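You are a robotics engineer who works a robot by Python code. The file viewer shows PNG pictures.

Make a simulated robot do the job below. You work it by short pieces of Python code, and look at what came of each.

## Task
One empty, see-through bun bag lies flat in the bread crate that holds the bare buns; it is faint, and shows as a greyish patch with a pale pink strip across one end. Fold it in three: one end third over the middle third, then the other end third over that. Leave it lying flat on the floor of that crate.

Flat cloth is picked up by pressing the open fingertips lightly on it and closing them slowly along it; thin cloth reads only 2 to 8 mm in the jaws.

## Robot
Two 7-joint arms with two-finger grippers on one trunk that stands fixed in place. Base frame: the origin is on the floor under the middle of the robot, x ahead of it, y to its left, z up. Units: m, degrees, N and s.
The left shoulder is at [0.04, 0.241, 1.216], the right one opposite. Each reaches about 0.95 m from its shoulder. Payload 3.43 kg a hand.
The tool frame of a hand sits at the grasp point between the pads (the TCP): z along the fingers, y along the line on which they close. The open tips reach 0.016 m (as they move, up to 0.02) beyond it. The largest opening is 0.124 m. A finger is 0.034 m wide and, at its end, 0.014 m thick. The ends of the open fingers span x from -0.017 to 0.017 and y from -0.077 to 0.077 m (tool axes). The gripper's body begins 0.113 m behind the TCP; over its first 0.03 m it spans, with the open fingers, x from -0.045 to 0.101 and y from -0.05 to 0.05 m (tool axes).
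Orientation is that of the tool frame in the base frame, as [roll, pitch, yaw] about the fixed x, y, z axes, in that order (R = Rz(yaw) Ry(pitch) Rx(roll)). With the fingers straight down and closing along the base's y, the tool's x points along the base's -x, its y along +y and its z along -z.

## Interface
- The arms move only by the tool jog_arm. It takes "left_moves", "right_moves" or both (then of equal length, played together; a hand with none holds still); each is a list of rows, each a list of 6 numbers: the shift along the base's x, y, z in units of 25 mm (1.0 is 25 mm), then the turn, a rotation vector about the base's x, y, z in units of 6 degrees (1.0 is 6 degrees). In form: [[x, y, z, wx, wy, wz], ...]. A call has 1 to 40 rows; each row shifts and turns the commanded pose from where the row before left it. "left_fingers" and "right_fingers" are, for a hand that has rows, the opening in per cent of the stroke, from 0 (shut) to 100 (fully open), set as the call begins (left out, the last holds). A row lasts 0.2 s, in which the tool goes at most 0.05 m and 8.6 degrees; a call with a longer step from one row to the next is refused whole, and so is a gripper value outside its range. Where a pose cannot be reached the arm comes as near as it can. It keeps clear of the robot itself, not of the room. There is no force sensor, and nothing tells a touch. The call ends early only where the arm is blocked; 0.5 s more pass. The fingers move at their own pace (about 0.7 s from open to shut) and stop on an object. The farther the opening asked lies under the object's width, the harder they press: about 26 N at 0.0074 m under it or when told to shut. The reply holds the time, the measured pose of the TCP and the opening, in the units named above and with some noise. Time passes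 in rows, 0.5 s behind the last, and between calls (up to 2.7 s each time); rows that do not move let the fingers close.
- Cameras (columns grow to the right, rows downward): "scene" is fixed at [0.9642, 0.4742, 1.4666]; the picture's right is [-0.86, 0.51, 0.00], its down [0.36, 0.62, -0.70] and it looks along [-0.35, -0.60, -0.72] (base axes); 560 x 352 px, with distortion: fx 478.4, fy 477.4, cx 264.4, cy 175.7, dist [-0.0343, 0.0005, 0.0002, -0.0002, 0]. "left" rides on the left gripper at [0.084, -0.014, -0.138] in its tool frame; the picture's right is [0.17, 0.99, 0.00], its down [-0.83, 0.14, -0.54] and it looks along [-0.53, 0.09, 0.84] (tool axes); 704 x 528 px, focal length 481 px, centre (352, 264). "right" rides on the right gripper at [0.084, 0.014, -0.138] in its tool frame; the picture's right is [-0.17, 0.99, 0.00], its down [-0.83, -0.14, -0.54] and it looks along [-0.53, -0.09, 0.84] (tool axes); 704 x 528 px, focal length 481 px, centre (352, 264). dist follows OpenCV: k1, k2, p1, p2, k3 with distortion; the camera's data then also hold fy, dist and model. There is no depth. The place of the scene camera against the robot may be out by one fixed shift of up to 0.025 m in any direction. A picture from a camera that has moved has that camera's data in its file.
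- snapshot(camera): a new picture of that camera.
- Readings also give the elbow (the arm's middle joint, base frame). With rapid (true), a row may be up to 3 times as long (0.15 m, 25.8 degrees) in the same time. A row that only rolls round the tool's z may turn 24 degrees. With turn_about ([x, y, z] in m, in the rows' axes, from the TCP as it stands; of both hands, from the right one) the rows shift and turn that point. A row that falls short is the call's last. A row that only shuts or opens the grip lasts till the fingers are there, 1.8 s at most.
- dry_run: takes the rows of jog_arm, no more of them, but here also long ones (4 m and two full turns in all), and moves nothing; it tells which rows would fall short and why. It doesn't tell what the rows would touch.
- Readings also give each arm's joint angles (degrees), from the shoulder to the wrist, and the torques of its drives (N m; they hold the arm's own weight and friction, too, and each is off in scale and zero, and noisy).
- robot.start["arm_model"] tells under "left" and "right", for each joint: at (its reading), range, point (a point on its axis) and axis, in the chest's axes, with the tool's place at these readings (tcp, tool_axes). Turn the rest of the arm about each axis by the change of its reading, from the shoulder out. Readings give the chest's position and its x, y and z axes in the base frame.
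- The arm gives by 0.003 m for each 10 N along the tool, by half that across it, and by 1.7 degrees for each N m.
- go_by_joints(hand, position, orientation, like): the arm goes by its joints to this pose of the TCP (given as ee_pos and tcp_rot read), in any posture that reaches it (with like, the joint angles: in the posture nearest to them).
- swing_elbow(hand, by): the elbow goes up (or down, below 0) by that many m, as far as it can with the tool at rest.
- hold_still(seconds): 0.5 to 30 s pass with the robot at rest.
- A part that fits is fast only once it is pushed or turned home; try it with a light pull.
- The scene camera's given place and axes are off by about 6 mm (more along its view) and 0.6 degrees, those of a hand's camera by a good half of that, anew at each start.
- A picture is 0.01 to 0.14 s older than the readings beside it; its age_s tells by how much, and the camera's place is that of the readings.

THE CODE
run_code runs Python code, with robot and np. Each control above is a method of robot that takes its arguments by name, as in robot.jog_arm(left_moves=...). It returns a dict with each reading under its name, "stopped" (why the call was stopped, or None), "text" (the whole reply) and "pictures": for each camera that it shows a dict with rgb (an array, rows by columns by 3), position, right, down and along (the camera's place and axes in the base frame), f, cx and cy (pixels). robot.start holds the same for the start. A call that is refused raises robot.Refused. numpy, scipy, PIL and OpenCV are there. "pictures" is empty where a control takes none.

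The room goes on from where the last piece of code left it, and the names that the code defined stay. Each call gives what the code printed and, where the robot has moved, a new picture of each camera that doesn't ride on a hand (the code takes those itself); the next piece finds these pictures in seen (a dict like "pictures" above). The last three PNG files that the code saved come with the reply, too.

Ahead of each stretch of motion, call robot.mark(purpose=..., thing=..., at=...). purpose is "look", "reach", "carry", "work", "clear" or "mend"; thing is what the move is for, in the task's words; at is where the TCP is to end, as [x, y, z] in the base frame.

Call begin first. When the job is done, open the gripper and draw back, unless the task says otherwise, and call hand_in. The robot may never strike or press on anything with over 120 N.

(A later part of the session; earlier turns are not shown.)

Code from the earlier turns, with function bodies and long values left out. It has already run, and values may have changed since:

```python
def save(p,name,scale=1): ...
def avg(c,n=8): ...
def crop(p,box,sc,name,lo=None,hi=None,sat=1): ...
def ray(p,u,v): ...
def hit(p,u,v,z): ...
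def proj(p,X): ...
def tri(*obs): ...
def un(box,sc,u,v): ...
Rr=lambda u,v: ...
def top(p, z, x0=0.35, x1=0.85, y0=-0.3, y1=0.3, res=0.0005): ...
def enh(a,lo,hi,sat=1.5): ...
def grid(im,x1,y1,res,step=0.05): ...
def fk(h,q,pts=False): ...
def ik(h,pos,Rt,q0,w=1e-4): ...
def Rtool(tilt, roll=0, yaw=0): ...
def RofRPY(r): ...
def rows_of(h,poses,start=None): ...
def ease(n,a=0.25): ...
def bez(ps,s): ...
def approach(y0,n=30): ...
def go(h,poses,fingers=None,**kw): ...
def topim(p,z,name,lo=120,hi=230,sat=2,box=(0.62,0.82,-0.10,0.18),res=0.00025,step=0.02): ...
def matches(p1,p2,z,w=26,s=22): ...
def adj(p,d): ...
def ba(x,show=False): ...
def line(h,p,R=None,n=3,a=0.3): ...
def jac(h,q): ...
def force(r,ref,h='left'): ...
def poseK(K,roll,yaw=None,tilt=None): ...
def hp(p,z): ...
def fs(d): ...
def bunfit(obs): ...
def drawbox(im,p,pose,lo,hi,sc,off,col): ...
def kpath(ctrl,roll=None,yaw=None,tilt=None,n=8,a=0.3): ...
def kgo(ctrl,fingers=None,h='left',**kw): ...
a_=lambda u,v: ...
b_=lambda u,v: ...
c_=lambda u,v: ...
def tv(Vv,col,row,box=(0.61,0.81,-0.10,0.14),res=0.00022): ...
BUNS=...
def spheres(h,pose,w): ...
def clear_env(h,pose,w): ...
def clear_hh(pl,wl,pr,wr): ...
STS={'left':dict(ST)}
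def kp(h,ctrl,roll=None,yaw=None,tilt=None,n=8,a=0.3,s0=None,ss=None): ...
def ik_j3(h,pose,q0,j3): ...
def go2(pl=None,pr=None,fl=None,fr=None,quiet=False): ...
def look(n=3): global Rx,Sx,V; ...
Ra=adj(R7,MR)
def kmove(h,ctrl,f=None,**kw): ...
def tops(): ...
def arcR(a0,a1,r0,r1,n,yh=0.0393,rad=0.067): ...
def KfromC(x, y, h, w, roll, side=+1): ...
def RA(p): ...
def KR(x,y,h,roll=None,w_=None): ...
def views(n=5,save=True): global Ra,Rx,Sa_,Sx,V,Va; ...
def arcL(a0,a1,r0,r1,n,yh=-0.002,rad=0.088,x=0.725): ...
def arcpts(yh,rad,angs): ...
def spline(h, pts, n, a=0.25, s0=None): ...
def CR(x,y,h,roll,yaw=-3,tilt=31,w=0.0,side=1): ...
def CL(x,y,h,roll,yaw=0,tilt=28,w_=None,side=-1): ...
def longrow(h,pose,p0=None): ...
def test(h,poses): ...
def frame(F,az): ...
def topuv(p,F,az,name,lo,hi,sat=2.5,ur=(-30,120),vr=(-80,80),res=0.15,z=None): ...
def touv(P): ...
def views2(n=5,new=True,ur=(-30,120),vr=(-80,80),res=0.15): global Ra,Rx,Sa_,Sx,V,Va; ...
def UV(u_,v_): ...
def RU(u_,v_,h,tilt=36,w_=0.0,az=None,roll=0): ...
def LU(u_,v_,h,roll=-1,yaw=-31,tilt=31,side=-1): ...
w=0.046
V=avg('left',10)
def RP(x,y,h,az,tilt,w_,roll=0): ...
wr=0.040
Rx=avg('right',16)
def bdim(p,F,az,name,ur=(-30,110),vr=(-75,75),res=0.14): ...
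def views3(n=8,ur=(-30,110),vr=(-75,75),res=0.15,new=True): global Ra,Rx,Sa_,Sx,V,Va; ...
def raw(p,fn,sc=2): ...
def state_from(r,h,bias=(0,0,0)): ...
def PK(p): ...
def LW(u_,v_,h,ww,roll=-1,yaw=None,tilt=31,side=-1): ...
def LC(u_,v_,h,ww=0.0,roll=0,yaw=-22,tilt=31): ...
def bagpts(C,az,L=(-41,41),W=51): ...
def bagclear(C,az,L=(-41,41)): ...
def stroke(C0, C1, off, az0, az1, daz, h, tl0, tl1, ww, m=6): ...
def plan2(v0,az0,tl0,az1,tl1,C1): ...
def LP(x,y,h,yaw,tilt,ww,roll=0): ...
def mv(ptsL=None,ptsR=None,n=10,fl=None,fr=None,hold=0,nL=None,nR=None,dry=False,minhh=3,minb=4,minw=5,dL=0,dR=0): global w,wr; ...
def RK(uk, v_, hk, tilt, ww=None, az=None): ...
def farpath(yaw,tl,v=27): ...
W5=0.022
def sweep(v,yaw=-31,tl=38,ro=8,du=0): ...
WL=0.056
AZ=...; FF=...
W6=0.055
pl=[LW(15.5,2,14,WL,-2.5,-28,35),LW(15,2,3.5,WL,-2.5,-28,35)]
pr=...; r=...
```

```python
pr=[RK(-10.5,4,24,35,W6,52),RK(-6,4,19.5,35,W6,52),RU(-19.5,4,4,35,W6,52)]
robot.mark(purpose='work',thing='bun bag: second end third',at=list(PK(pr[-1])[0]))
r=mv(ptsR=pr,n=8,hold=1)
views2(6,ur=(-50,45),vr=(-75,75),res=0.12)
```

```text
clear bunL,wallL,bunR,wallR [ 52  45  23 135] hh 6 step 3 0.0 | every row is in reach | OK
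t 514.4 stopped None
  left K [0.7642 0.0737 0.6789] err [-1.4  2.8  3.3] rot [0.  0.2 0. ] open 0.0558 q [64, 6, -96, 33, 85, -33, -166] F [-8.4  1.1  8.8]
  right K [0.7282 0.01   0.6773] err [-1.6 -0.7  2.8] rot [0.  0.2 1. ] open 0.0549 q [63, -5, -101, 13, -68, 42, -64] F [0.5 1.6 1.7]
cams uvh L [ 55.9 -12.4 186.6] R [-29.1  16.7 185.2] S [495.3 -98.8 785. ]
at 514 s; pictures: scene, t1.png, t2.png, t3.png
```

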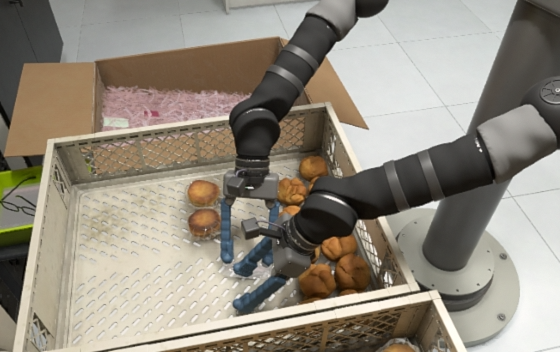

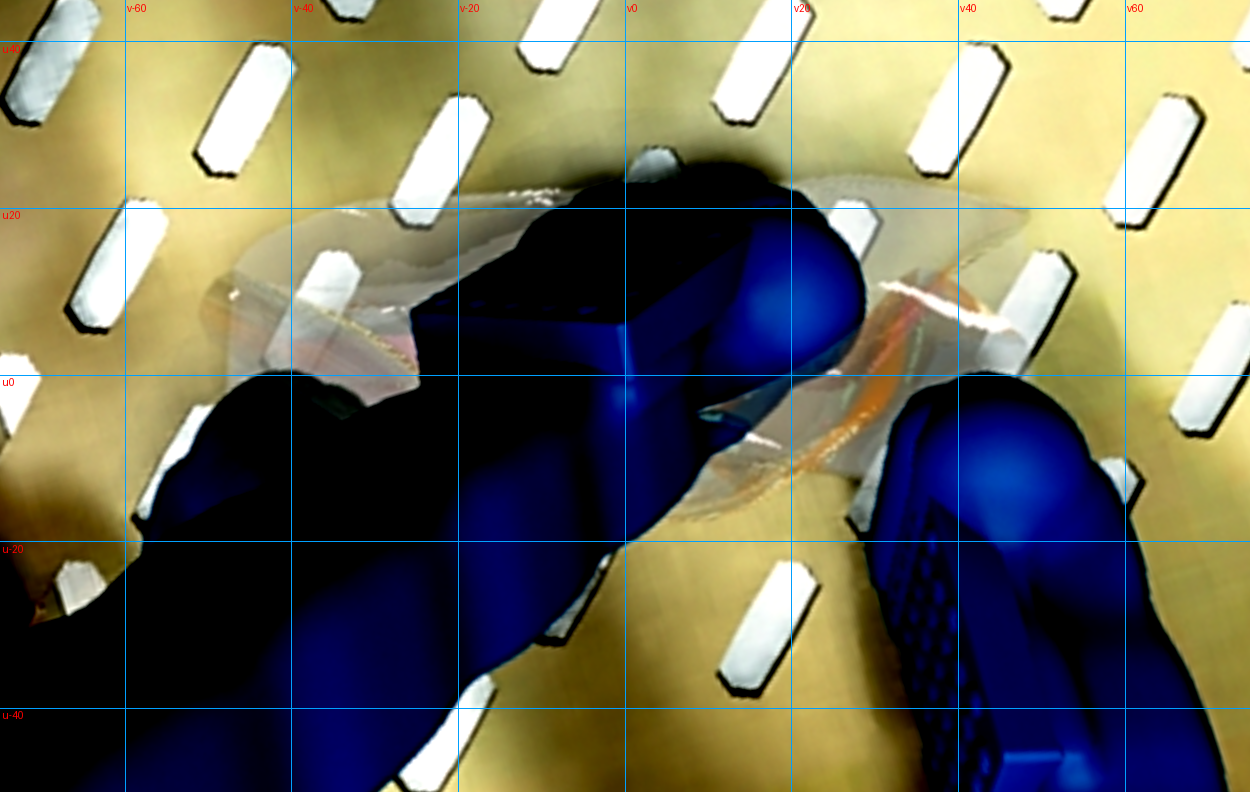

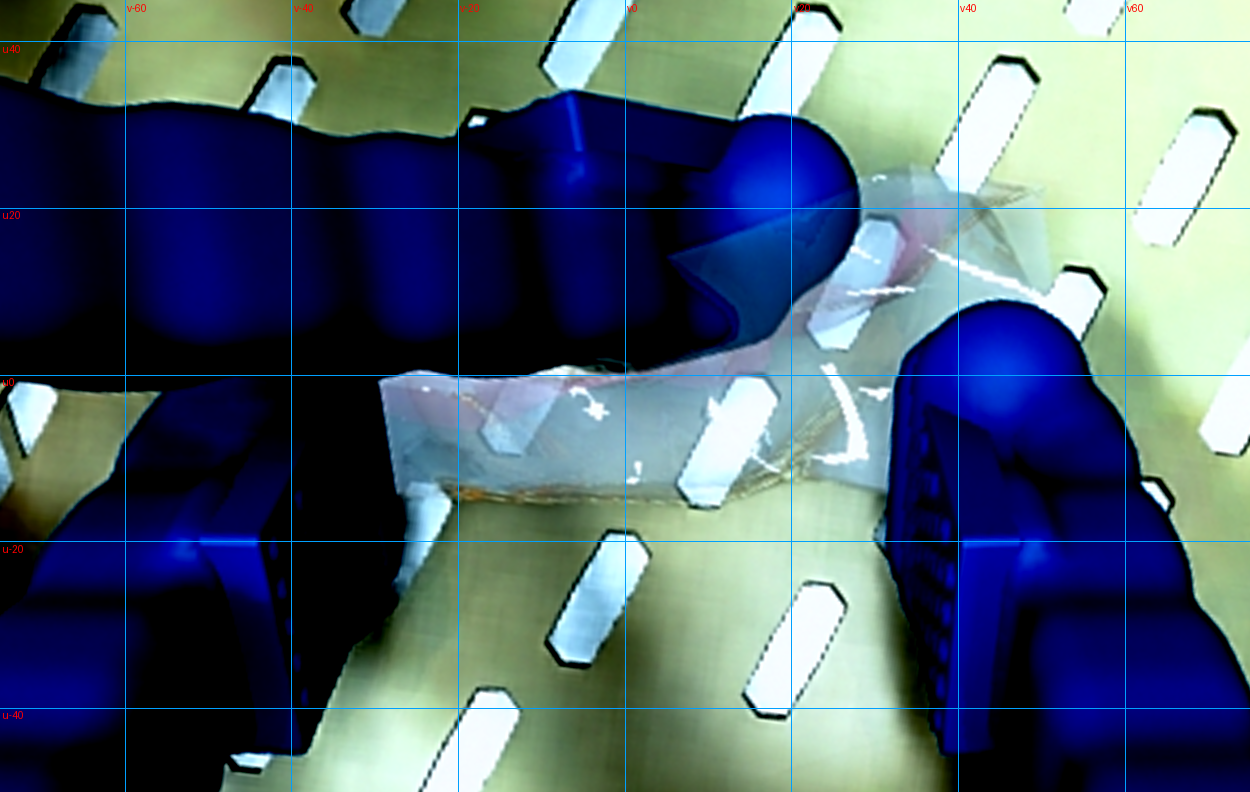

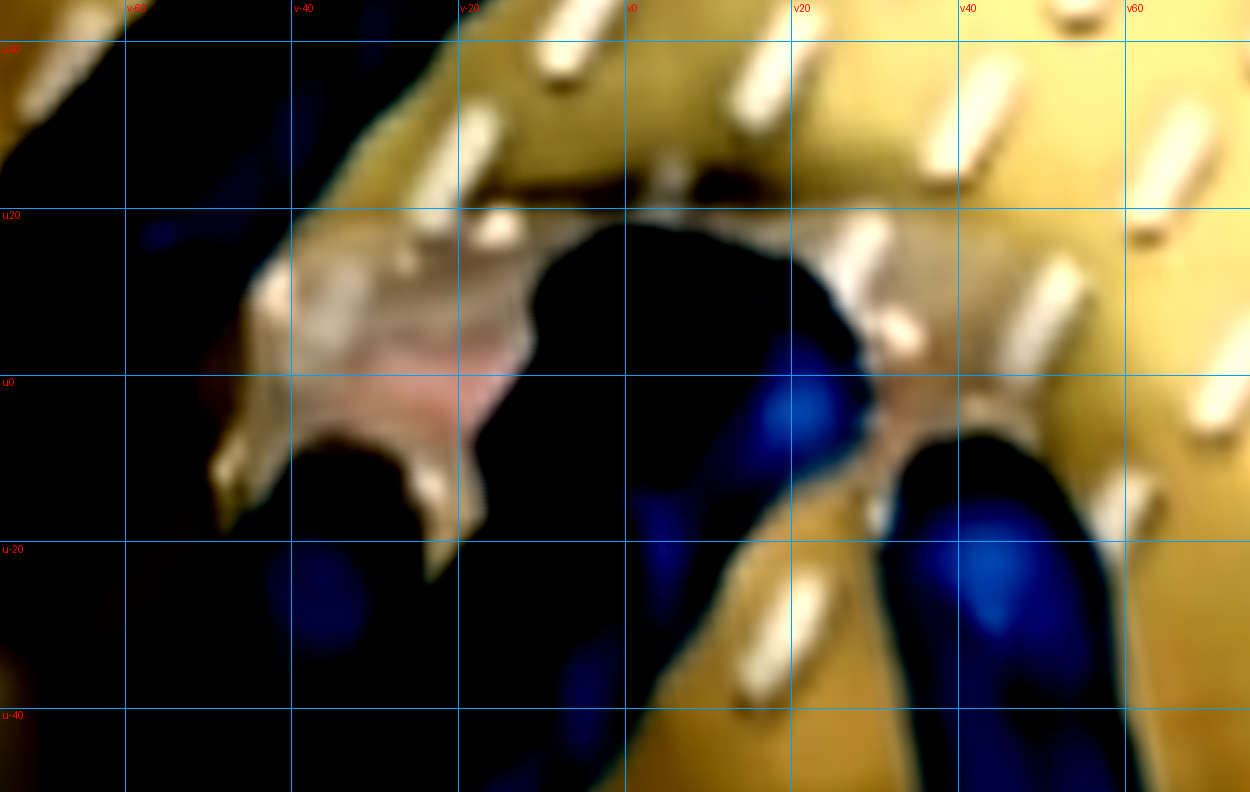

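```python
pl=[LW(16,2,10,WL,-2.5,-28,35),LW(30,1,15,WL,-2.5,-28,35),LW(40,0,27,WL,-2.5,-27,35)]
robot.mark(purpose='clear',thing='bun bag: left finger out from under second end third',at=list(PK(pl[-1])[0]))
r=mv(ptsL=pl,n=7,hold=1)
views2(6,ur=(-40,55),vr=(-75,75),res=0.12)
```

```text
clear bunL,wallL,bunR,wallR [ 53  22  23 135] hh 11 step 8 0.5 | every row is in reach | OK
t 516.2 stopped None
  left K [0.7769 0.0947 0.7011] err [-1.5  2.5  2. ] rot [0.1 0.2 0.1] open 0.0558 q [65, 9, -95, 35, 85, -35, -165] F [-5.2 -0.5  1.6]
  right K [0.7284 0.0102 0.6772] err [-1.4 -0.5  2.7] rot [-0.1  0.2  1. ] open 0.0549 q [63, -6, -101, 13, -68, 42, -64] F [1.8 2.1 0.8]
cams uvh L [ 80.1 -15.3 209.2] R [-27.5  15.4 186.2] S [495.3 -98.8 785. ]
at 516 s; pictures: scene, t1.png, t2.png, t3.png
```

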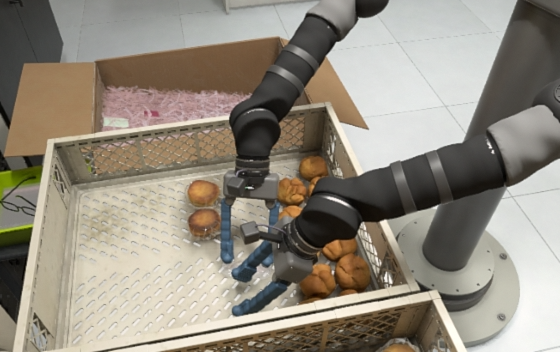

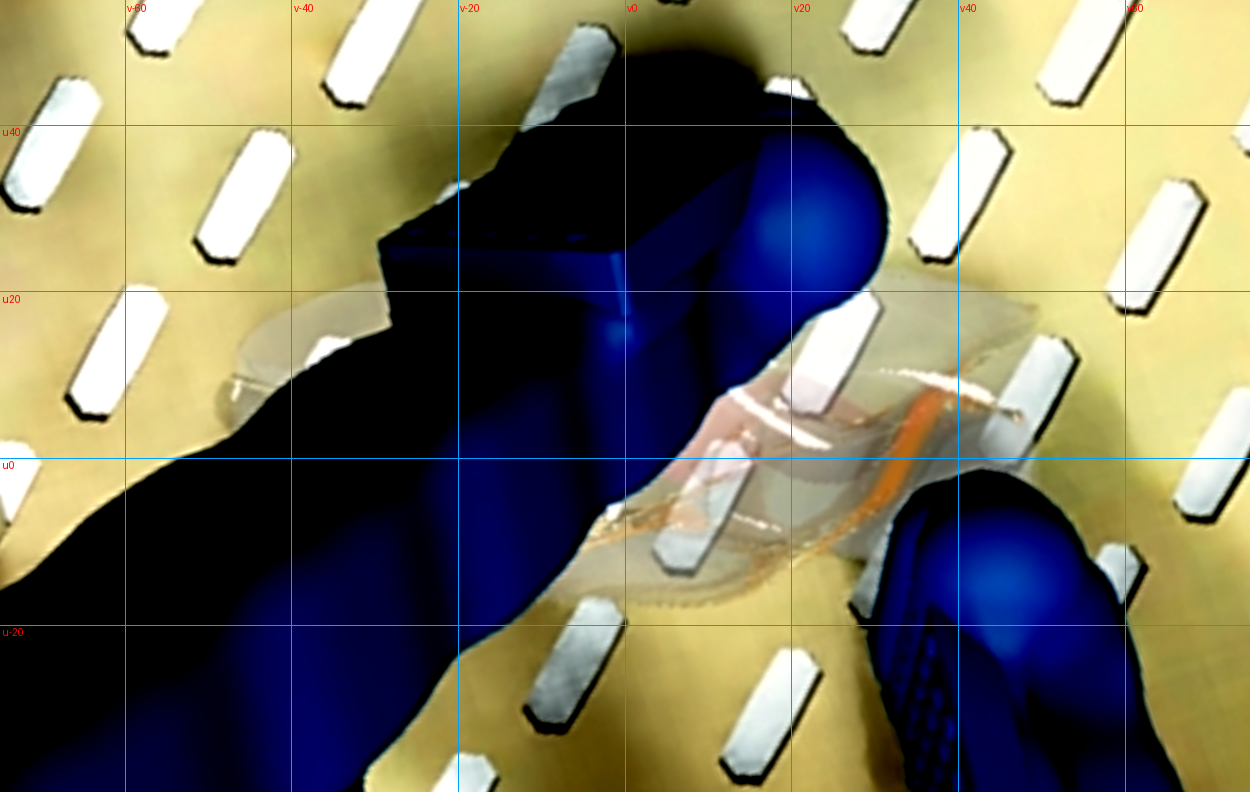

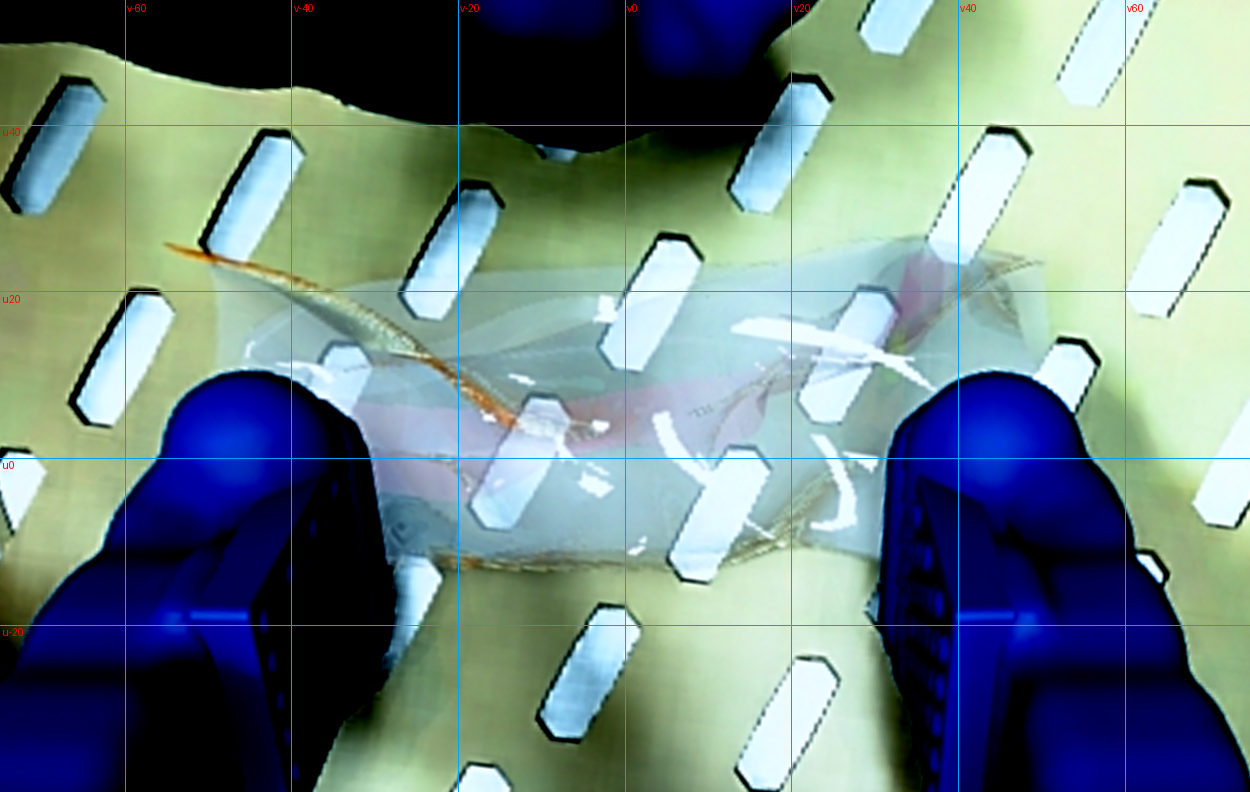

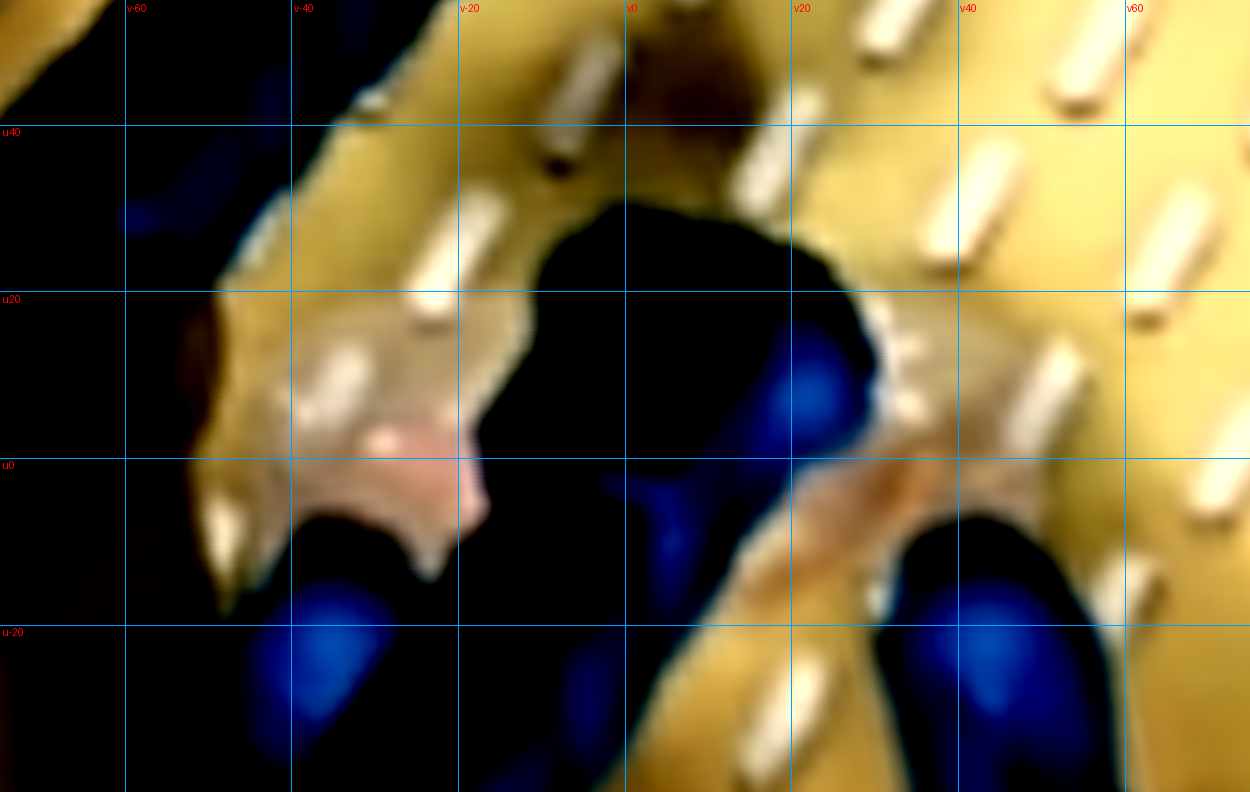

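```python
crop(Rx,(170,70,530,250),4,'a.png',140,255,1.6)
crop(V,(400,170,600,370),6,'b.png',130,245,1.6)
bdim(Ra,FF,AZ,'c.png',(-30,40),(-65,65),0.1)
```

```text
at 516 s; pictures: a.png, b.png, c.png
```

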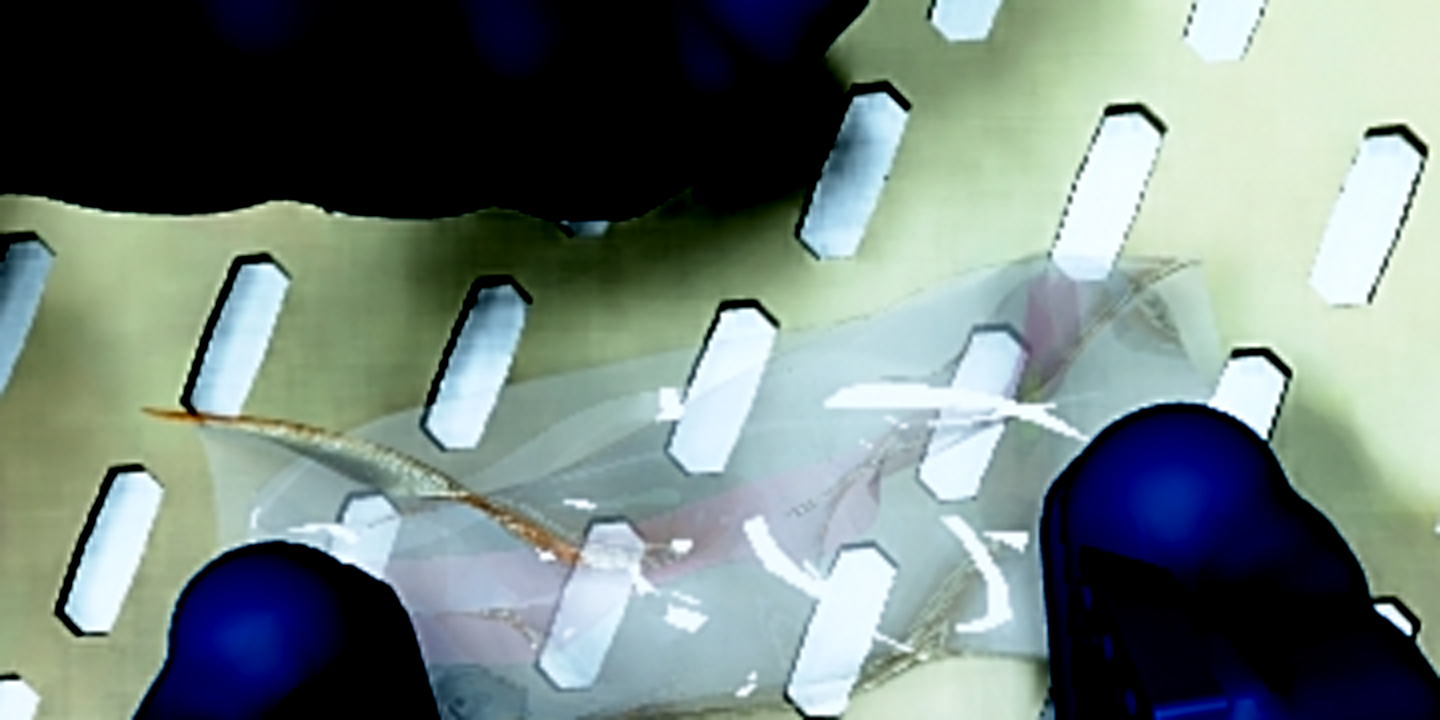

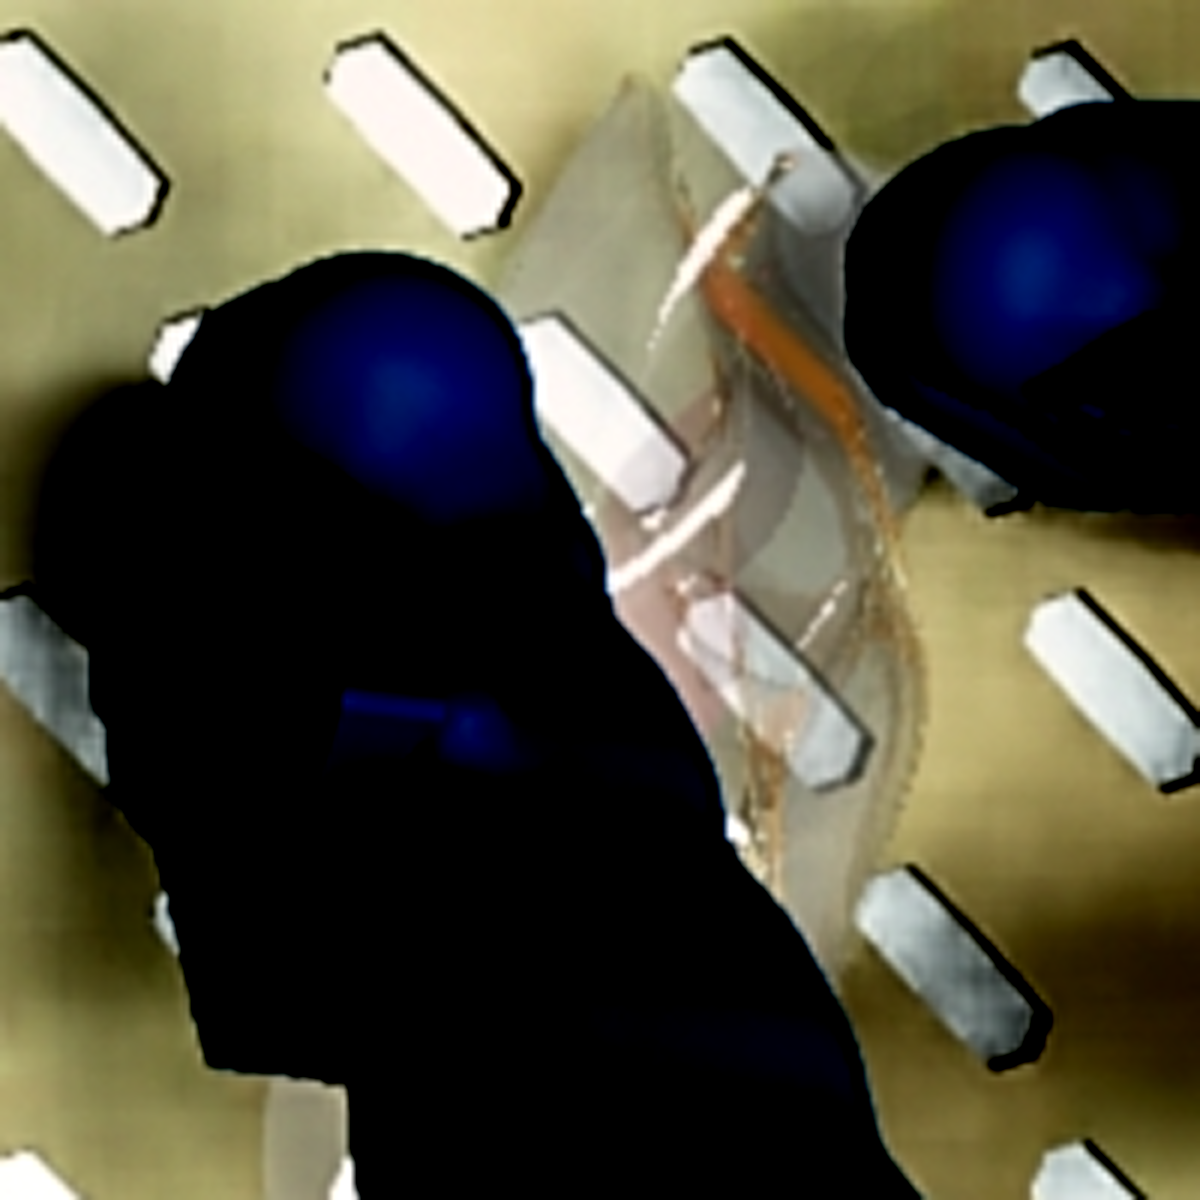

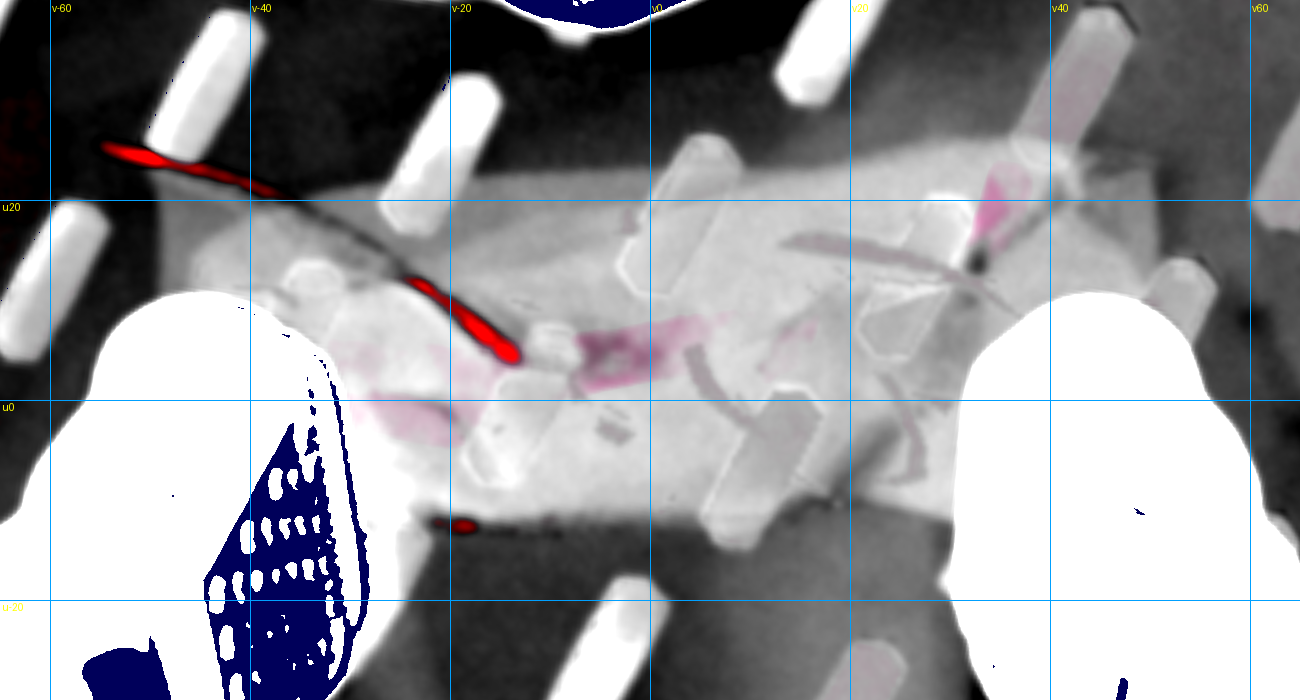

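```python
pr=[RU(-23,4,13,35,W6,52),RU(-40,6,30,35,W6,52)]
robot.mark(purpose='clear',thing='bun bag: right fingers off the second crease',at=list(PK(pr[-1])[0]))
r=mv(ptsR=pr,n=6,hold=1)
views2(8,ur=(-40,45),vr=(-70,70),res=0.1)
```

```text
clear bunL,wallL,bunR,wallR [ 65  22  23 136] hh 34 step 7 0.0 | every row is in reach | OK
t 517.8 stopped None
  left K [0.777  0.0946 0.7008] err [-1.5  2.4  1.7] rot [-0.   0.2  0.1] open 0.0558 q [65, 9, -95, 35, 85, -35, -165] F [-7.   0.4  3.2]
  right K [ 0.7195 -0.0066  0.6997] err [ 0.4  0.3 -0.8] rot [-0.1  0.2  0.9] open 0.0555 q [69, 8, -108, 40, -75, 34, -42] F [ 0.9  3.6 -3.8]
cams uvh L [ 80.1 -15.2 208.9] R [-48.2  19.  208.8] S [495.3 -98.8 785. ]
at 518 s; pictures: scene, t1.png, t2.png, t3.png
```

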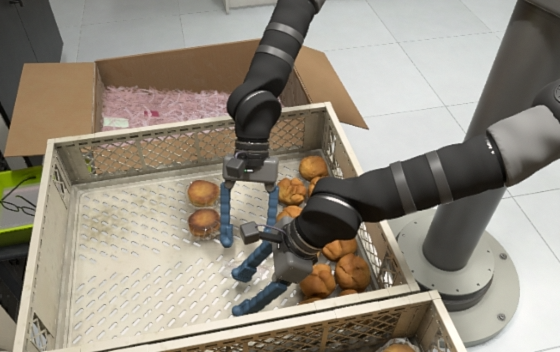

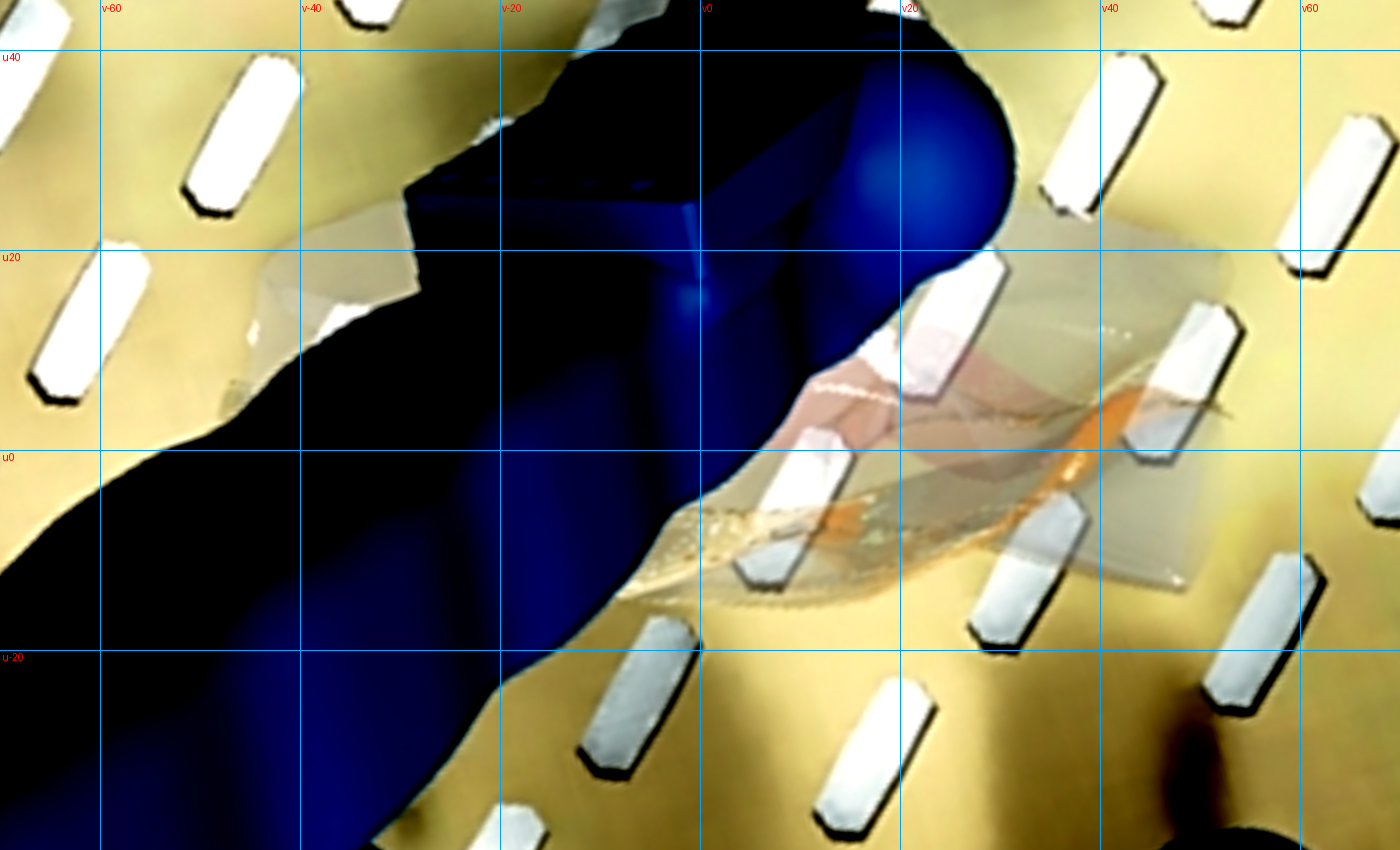

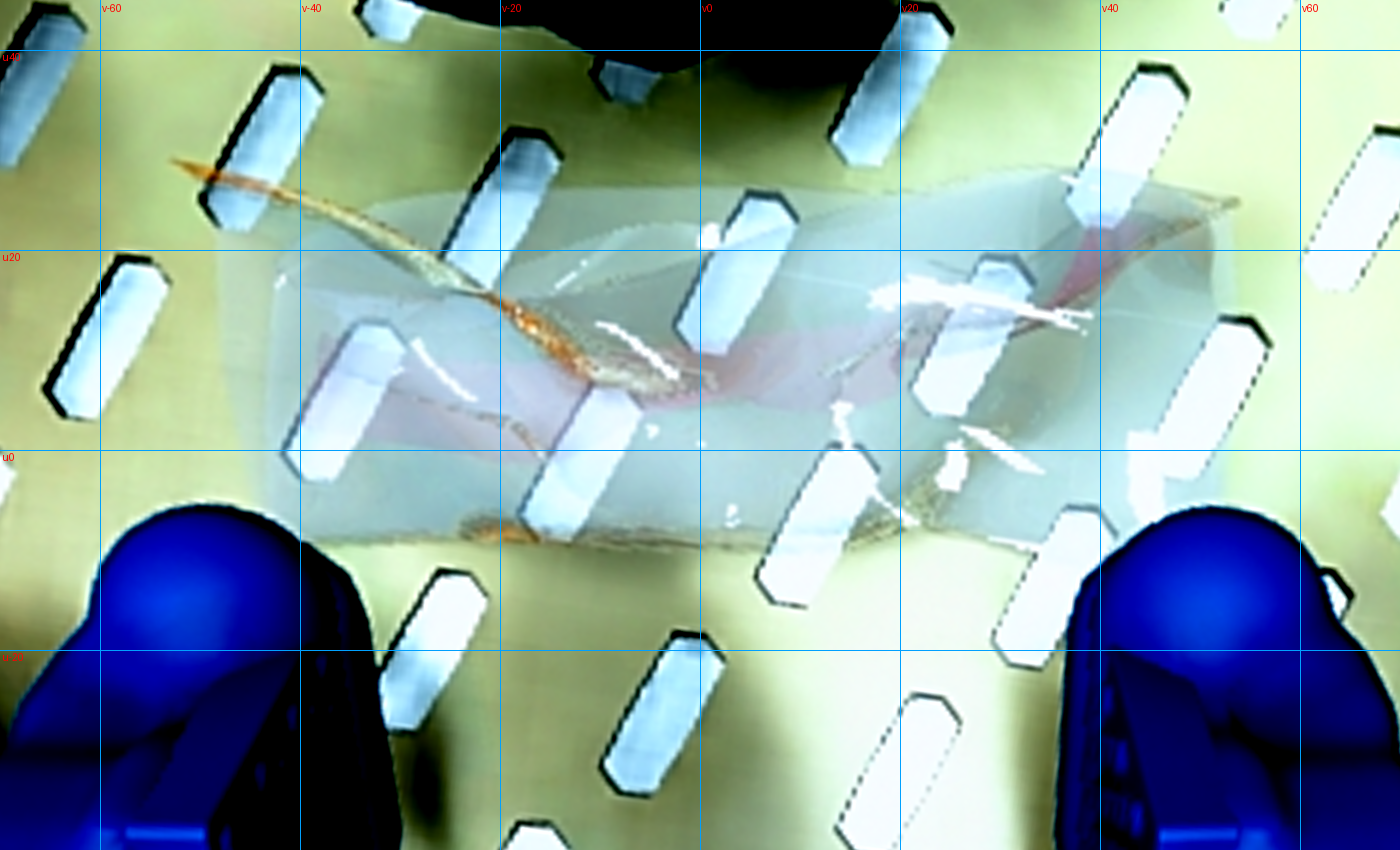

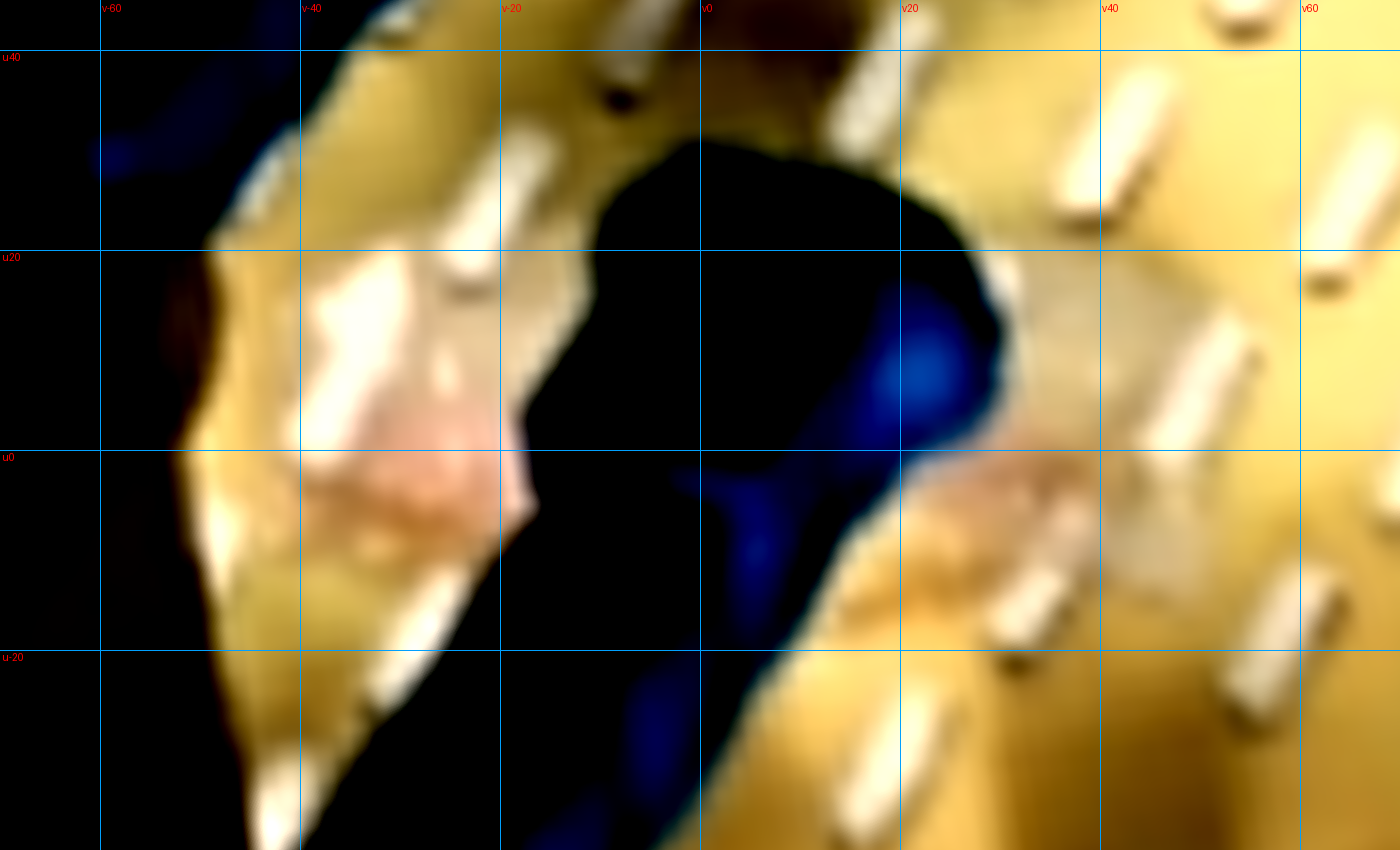

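```python
W7=0.004
Rp=RU(1,-24,4,36,W7,52)
for WLx in (0.07,0.085,0.1):
    print(WLx,[ (clear_hh(PK(p),WLx,PK(Rp),W7),clear_env('left',PK(p),WLx)[:2]) for p in [LW(36,30,14,WLx,-2.5,-22,38),LW(18,30,10,WLx,-2.5,-22,38),LW(6,30,3.5,WLx,-2.5,-22,38),LW(0,30,3.5,WLx,-2.5,-22,38)]])
WL2=0.085
pl=[LW(42,15,24,WL2,-2.5,-24,37),LW(38,30,16,WL2,-2.5,-22,38)]
pr=[RU(-32,-3,41,35,W7,52),RU(-10,-20,44,36,W7,52),RU(1,-24,38,36,W7,52),RU(1.5,-24,20,36,W7,52),Rp]
mv(ptsL=pl,ptsR=pr,nL=7,nR=16,fl=WL2*1000/1.24,fr=W7*1000/1.24,dry=True)
```

```text
0.07 [(17, (67, 27)), (1, (61, 44)), (-11, (55, 56)), (-13, (56, 61))]
0.085 [(18, (68, 12)), (3, (61, 29)), (-10, (55, 41)), (-12, (55, 46))]
0.1 [(19, (66, -3)), (5, (62, 14)), (-8, (55, 26)), (-12, (54, 31))]
clear bunL,wallL,bunR,wallR [ 66   2  21 113] hh 5 step 9 1.2 | left hand would fall short: row 6 (row 6: joint 7 at its end (1 is at the shoulder); short by 0.008 m and 1.0 degrees; no clear posture reaches the last pose from here) | NOT MOVED
at 518 s; pictures: scene
```

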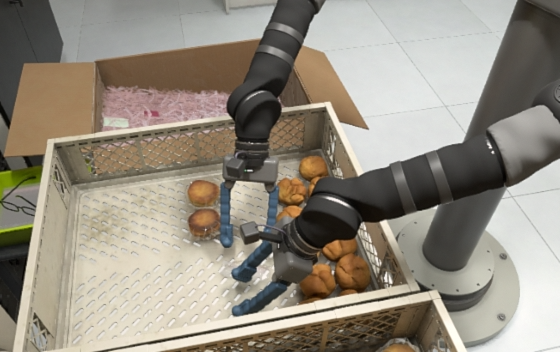

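```python
def closest(pl,wl,pr,wr):
    a,ra=spheres('left',pl,wl);b,rb=spheres('right',pr,wr)
    D=np.linalg.norm(a[:,None]-b[None],axis=2)-ra[:,None]-rb[None]; i,j=np.unravel_index(D.argmin(),D.shape)
    return round(D.min()*1000),touv(a[i]).round().tolist(),touv(b[j]).round().tolist()
for ru,rv,az in [(1,-24,52),(-5,-24,52),(-5,-32,52),(0,-32,52),(-5,-32,60),(-5,-32,40)]:
    for lv,yaw,tl in [(30,-22,38),(34,-22,33),(34,-30,38)]:
        print((ru,rv,az),(lv,yaw,tl),closest(PK(LW(6,lv,3.5,0.08,-2.5,yaw,tl)),0.08,PK(RU(ru,rv,4,36,W7,az)),W7))
def reach(h,p):
    ps,_=spline(h,[p],10); t=robot.dry_run(**{h+'_moves':rows_of(h,ps)})['text']; return 'ok' if 'every row' in t else t[t.find('(row'):][:110]
for u_,v_ in [(34,30),(6,30),(24,15),(-4,15),(24,5),(-4,5)]:
    for yaw,tl in [(-22,38),(-15,36),(-30,40),(-22,33)]:
        print(u_,v_,yaw,tl,reach('left',LW(u_,v_,10,0.07,-2.5,yaw,tl)))
```

```text
(1, -24, 52) (30, -22, 38) (-10, [-2.0, 2.0, 49.0], [-9.0, -5.0, 44.0])
(1, -24, 52) (34, -22, 33) (-4, [-2.0, 2.0, 63.0], [-17.0, -2.0, 55.0])
(1, -24, 52) (34, -30, 38) (-6, [2.0, 5.0, 49.0], [-9.0, -5.0, 44.0])
(-5, -24, 52) (30, -22, 38) (-6, [-2.0, 2.0, 49.0], [-15.0, -5.0, 44.0])
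(-5, -24, 52) (34, -22, 33) (0, [-2.0, 10.0, 52.0], [-15.0, -5.0, 44.0])
(-5, -24, 52) (34, -30, 38) (-1, [2.0, 5.0, 49.0], [-15.0, -5.0, 44.0])
(-5, -32, 52) (30, -22, 38) (-1, [-2.0, 2.0, 49.0], [-15.0, -13.0, 44.0])
(-5, -32, 52) (34, -22, 33) (3, [22.0, -64.0, 165.0], [-18.0, -18.0, 181.0])
(-5, -32, 52) (34, -30, 38) (4, [2.0, -3.0, 60.0], [-15.0, -13.0, 44.0])
(0, -32, 52) (30, -22, 38) (-5, [-4.0, -6.0, 60.0], [-18.0, -10.0, 55.0])
(0, -32, 52) (34, -22, 33) (-1, [22.0, -64.0, 165.0], [-13.0, -18.0, 181.0])
(0, -32, 52) (34, -30, 38) (0, [2.0, -3.0, 60.0], [-18.0, -10.0, 55.0])
(-5, -32, 60) (30, -22, 38) (-4, [-4.0, -6.0, 60.0], [-20.0, -7.0, 55.0])
(-5, -32, 60) (34, -22, 33) (0, [-2.0, 2.0, 63.0], [-20.0, -7.0, 55.0])
(-5, -32, 60) (34, -30, 38) (1, [2.0, 5.0, 49.0], [-12.0, -12.0, 44.0])
(-5, -32, 40) (30, -22, 38) (3, [-4.0, -6.0, 60.0], [-19.0, -15.0, 44.0])
(-5, -32, 40) (34, -22, 33) (2, [22.0, -64.0, 165.0], [-20.0, -21.0, 181.0])
(-5, -32, 40) (34, -30, 38) (8, [2.0, -3.0, 60.0], [-19.0, -15.0, 44.0])
34 30 -22 38 (row 8: joint 7 at its end (1 is at the shoulder); short by 0.004 m and 1.0 degrees; no clear posture reaches 
34 30 -15 36 ok
34 30 -30 40 (row 4: joint 7 at its end (1 is at the shoulder); short by 0.003 m and 0.0 degrees; no clear posture reaches 
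34 30 -22 33 (row 6: joint 7 at its end (1 is at the shoulder); short by 0.006 m and 1.0 degrees; no clear posture reaches 
6 30 -22 38 ok
6 30 -15 36 ok
6 30 -30 40 (row 7: joint 7 at its end (1 is at the shoulder); short by 0.008 m and 1.0 degrees; another posture of the ar
6 30 -22 33 (row 9: joint 7 at its end (1 is at the shoulder); short by 0.004 m and 0.0 degrees; no clear posture reaches 
24 15 -22 38 ok
24 15 -15 36 ok
24 15 -30 40 (row 7: joint 7 at its end (1 is at the shoulder); short by 0.004 m and 1.0 degrees; another posture of the ar
24 15 -22 33 ok
-4 15 -22 38 ok
-4 15 -15 36 ok
-4 15 -30 40 ok
-4 15 -22 33 ok
24 5 -22 38 ok
24 5 -15 36 ok
24 5 -30 40 ok
24 5 -22 33 ok
-4 5 -22 38 ok
-4 5 -15 36 ok
-4 5 -30 40 ok
-4 5 -22 33 ok
at 518 s; pictures: scene
```

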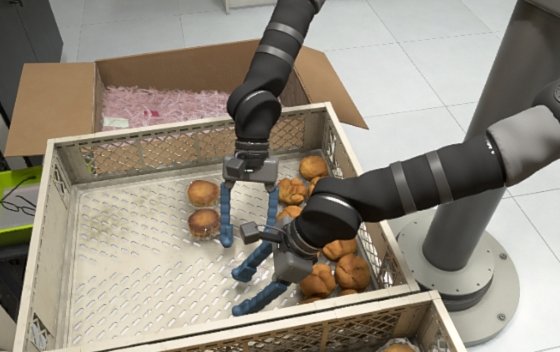

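```python
F0,A0=FF,AZ
def moved(F,az,piv,d,rot):
    # frame after turning by rot about piv (uv) and shifting by d (uv)
    F_,u,v=frame(F,az); P=F_+u*piv[0]/1000+v*piv[1]/1000; a=np.radians(rot); Rz=np.array([[np.cos(a),-np.sin(a)],[np.sin(a),np.cos(a)]])
    return tuple(P+Rz@(F_-P)+u*d[0]/1000+v*d[1]/1000),az+rot
for d,rot in [((-12,-15),7),((-15,-20),5),((-8,-20),7)]:
    FF,AZ=moved(F0,A0,(0,-28),d,rot)
    print('d',d,rot,'near corners to buns',[round(min(np.hypot(*(UV(a,b)-np.array([bx,by])))-br for bx,by,br in BUNS)*1000) for a,b in [(-14,-48),(28,-48),(-14,52)]])
    for raz in (AZ-18,AZ-26):
        Rp=RU(0,-26,4,34,W7,raz); print(' right az',raz,reach('right',Rp),clear_env('right',PK(Rp),W7)[:2])
        for WLx in (0.07,0.09):
            for yaw,tl in [(-27,38),(-24,35)]:
                print('   ',WLx,yaw,tl,closest(PK(LW(5,30,3.5,WLx,-2.5,yaw,tl)),WLx,PK(Rp),W7),reach('left',LW(36,30,10,WLx,-2.5,yaw,tl))[:30],reach('left',LW(5,30,4,WLx,-2.5,yaw,tl))[:30],clear_env('left',PK(LW(36,30,10,WLx,-2.5,yaw,tl)),WLx)[:2])
FF,AZ=F0,A0
```

```text
d (-12, -15) 7 near corners to buns [7, 32, 58]
 right az 42 ok (2, 79)
    0.07 -27 38 (-2, [1.0, 1.0, 49.0], [-14.0, -10.0, 44.0]) ok ok (58, 26)
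    0.07 -24 35 (-1, [-1.0, 4.0, 50.0], [-14.0, -10.0, 44.0]) ok ok (60, 26)
    0.09 -27 38 (1, [4.0, 1.0, 49.0], [-14.0, -10.0, 44.0]) (row 8: joint 7 at its end (1  ok (58, 7)
    0.09 -24 35 (2, [3.0, 3.0, 51.0], [-14.0, -10.0, 44.0]) ok ok (59, 6)
 right az 34 ok (2, 65)
    0.07 -27 38 (1, [1.0, 1.0, 49.0], [-16.0, -12.0, 44.0]) ok ok (58, 26)
    0.07 -24 35 (2, [-1.0, 4.0, 50.0], [-16.0, -12.0, 44.0]) ok ok (60, 26)
    0.09 -27 38 (3, [4.0, 1.0, 49.0], [-8.0, -12.0, 33.0]) (row 8: joint 7 at its end (1  ok (58, 7)
    0.09 -24 35 (4, [3.0, 3.0, 51.0], [-16.0, -12.0, 44.0]) ok ok (59, 6)
d (-15, -20) 5 near corners to buns [1, 28, 57]
 right az 40 ok (-2, 71)
    0.07 -27 38 (-3, [-0.0, 1.0, 49.0], [-14.0, -10.0, 44.0]) ok ok (55, 29)
    0.07 -24 35 (-1, [-2.0, 4.0, 50.0], [-14.0, -10.0, 44.0]) ok ok (56, 30)
    0.09 -27 38 (0, [3.0, 1.0, 49.0], [-14.0, -10.0, 44.0]) ok ok (56, 10)
    0.09 -24 35 (1, [2.0, 3.0, 51.0], [-14.0, -10.0, 44.0]) ok ok (55, 10)
 right az 32 ok (-2, 57)
    0.07 -27 38 (0, [-0.0, 1.0, 49.0], [-16.0, -12.0, 44.0]) ok ok (55, 29)
    0.07 -24 35 (1, [-2.0, 4.0, 50.0], [-16.0, -12.0, 44.0]) ok ok (56, 30)
    0.09 -27 38 (2, [3.0, 1.0, 49.0], [-8.0, -12.0, 33.0]) ok ok (56, 10)
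    0.09 -24 35 (4, [2.0, 3.0, 51.0], [-16.0, -12.0, 44.0]) ok ok (55, 10)
d (-8, -20) 7 near corners to buns [4, 28, 64]
 right az 42 ok (0, 76)
    0.07 -27 38 (-2, [1.0, 1.0, 49.0], [-14.0, -10.0, 44.0]) ok ok (56, 21)
    0.07 -24 35 (-1, [-1.0, 4.0, 50.0], [-14.0, -10.0, 44.0]) ok ok (56, 21)
    0.09 -27 38 (1, [4.0, 1.0, 49.0], [-14.0, -10.0, 44.0]) ok ok (55, 1)
    0.09 -24 35 (2, [3.0, 3.0, 51.0], [-14.0, -10.0, 44.0]) ok ok (56, 1)
 right az 34 ok (1, 62)
    0.07 -27 38 (1, [1.0, 1.0, 49.0], [-16.0, -12.0, 44.0]) ok ok (56, 21)
    0.07 -24 35 (2, [-1.0, 4.0, 50.0], [-16.0, -12.0, 44.0]) ok ok (56, 21)
    0.09 -27 38 (3, [4.0, 1.0, 49.0], [-8.0, -12.0, 33.0]) ok ok (55, 1)
    0.09 -24 35 (4, [3.0, 3.0, 51.0], [-16.0, -12.0, 44.0]) ok ok (56, 1)
at 518 s; pictures: scene
```

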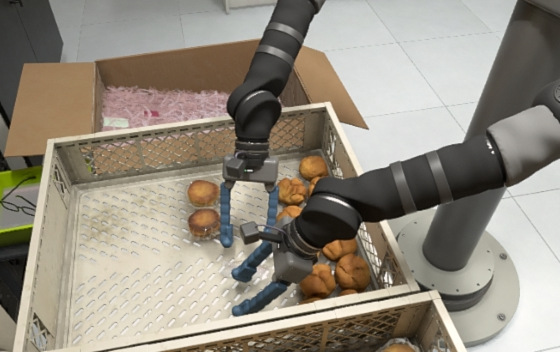

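```python
for d,rot in [((0,0),0),((-10,4),0),((-10,4),8),((-16,8),8)]:
    FF,AZ=moved(F0,A0,(0,-32),d,rot)
    print('d',d,rot,'corners to buns',[round(min(np.hypot(*(UV(a,b)-np.array([bx,by])))-br for bx,by,br in BUNS)*1000) for a,b in [(-14,-48),(28,-48),(-14,52)]])
    Rp=RU(-2,-31,4,34,W7,AZ-21); print(' right',reach('right',Rp),clear_env('right',PK(Rp),W7)[:2])
    for WLx,yaw,tl in [(0.08,-17,36),(0.08,-20,38),(0.08,-23,38),(0.08,-26,40)]:
        print('   ',WLx,yaw,tl,closest(PK(LW(5,33,3.5,WLx,-2.5,yaw,tl)),WLx,PK(Rp),W7),reach('left',LW(36,33,10,WLx,-2.5,yaw,tl))[:12],reach('left',LW(5,33,4,WLx,-2.5,yaw,tl))[:12],clear_env('left',PK(LW(36,33,10,WLx,-2.5,yaw,tl)),WLx)[:2])
FF,AZ=F0,A0
```

```text
d (0, 0) 0 corners to buns [25, 51, 51]
 right ok (14, 73)
    0.08 -17 36 (-4, [27.0, -24.0, 173.0], [-13.0, -20.0, 181.0]) (row 8: join ok (68, 18)
    0.08 -20 38 (-2, [28.0, -28.0, 171.0], [-13.0, -20.0, 181.0]) (row 8: join ok (65, 18)
    0.08 -23 38 (1, [32.0, -27.0, 171.0], [-13.0, -20.0, 181.0]) (row 6: join ok (66, 18)
    0.08 -26 40 (2, [-2.0, -6.0, 59.0], [-17.0, -16.0, 44.0]) (row 5: join ok (62, 18)
d (-10, 4) 0 corners to buns [25, 49, 41]
 right ok (13, 74)
    0.08 -17 36 (-4, [27.0, -24.0, 173.0], [-13.0, -20.0, 181.0]) (row 8: join ok (69, 29)
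    0.08 -20 38 (-2, [28.0, -28.0, 171.0], [-13.0, -20.0, 181.0]) (row 9: join ok (65, 28)
    0.08 -23 38 (1, [32.0, -27.0, 171.0], [-13.0, -20.0, 181.0]) (row 7: join ok (66, 28)
    0.08 -26 40 (2, [-2.0, -6.0, 59.0], [-17.0, -16.0, 44.0]) (row 6: join ok (63, 29)
d (-10, 4) 8 corners to buns [26, 44, 50]
 right ok (13, 88)
    0.08 -17 36 (4, [35.0, -20.0, 173.0], [-13.0, -20.0, 181.0]) ok ok (67, 19)
    0.08 -20 38 (4, [-1.0, -4.0, 60.0], [-17.0, -16.0, 44.0]) (row 9: join ok (64, 19)
    0.08 -23 38 (5, [1.0, -4.0, 60.0], [-17.0, -16.0, 44.0]) (row 7: join ok (65, 18)
    0.08 -26 40 (5, [3.0, -6.0, 59.0], [-17.0, -16.0, 44.0]) (row 5: join (row 9: join (61, 19)
d (-16, 8) 8 corners to buns [28, 43, 43]
 right ok (15, 89)
    0.08 -17 36 (4, [35.0, -20.0, 173.0], [-13.0, -20.0, 181.0]) (row 8: join ok (68, 25)
    0.08 -20 38 (4, [-1.0, -4.0, 60.0], [-17.0, -16.0, 44.0]) (row 9: join ok (64, 25)
    0.08 -23 38 (5, [1.0, -4.0, 60.0], [-17.0, -16.0, 44.0]) (row 7: join ok (66, 25)
    0.08 -26 40 (5, [3.0, -6.0, 59.0], [-17.0, -16.0, 44.0]) (row 5: join (row 9: join (63, 25)
at 518 s; pictures: scene
```

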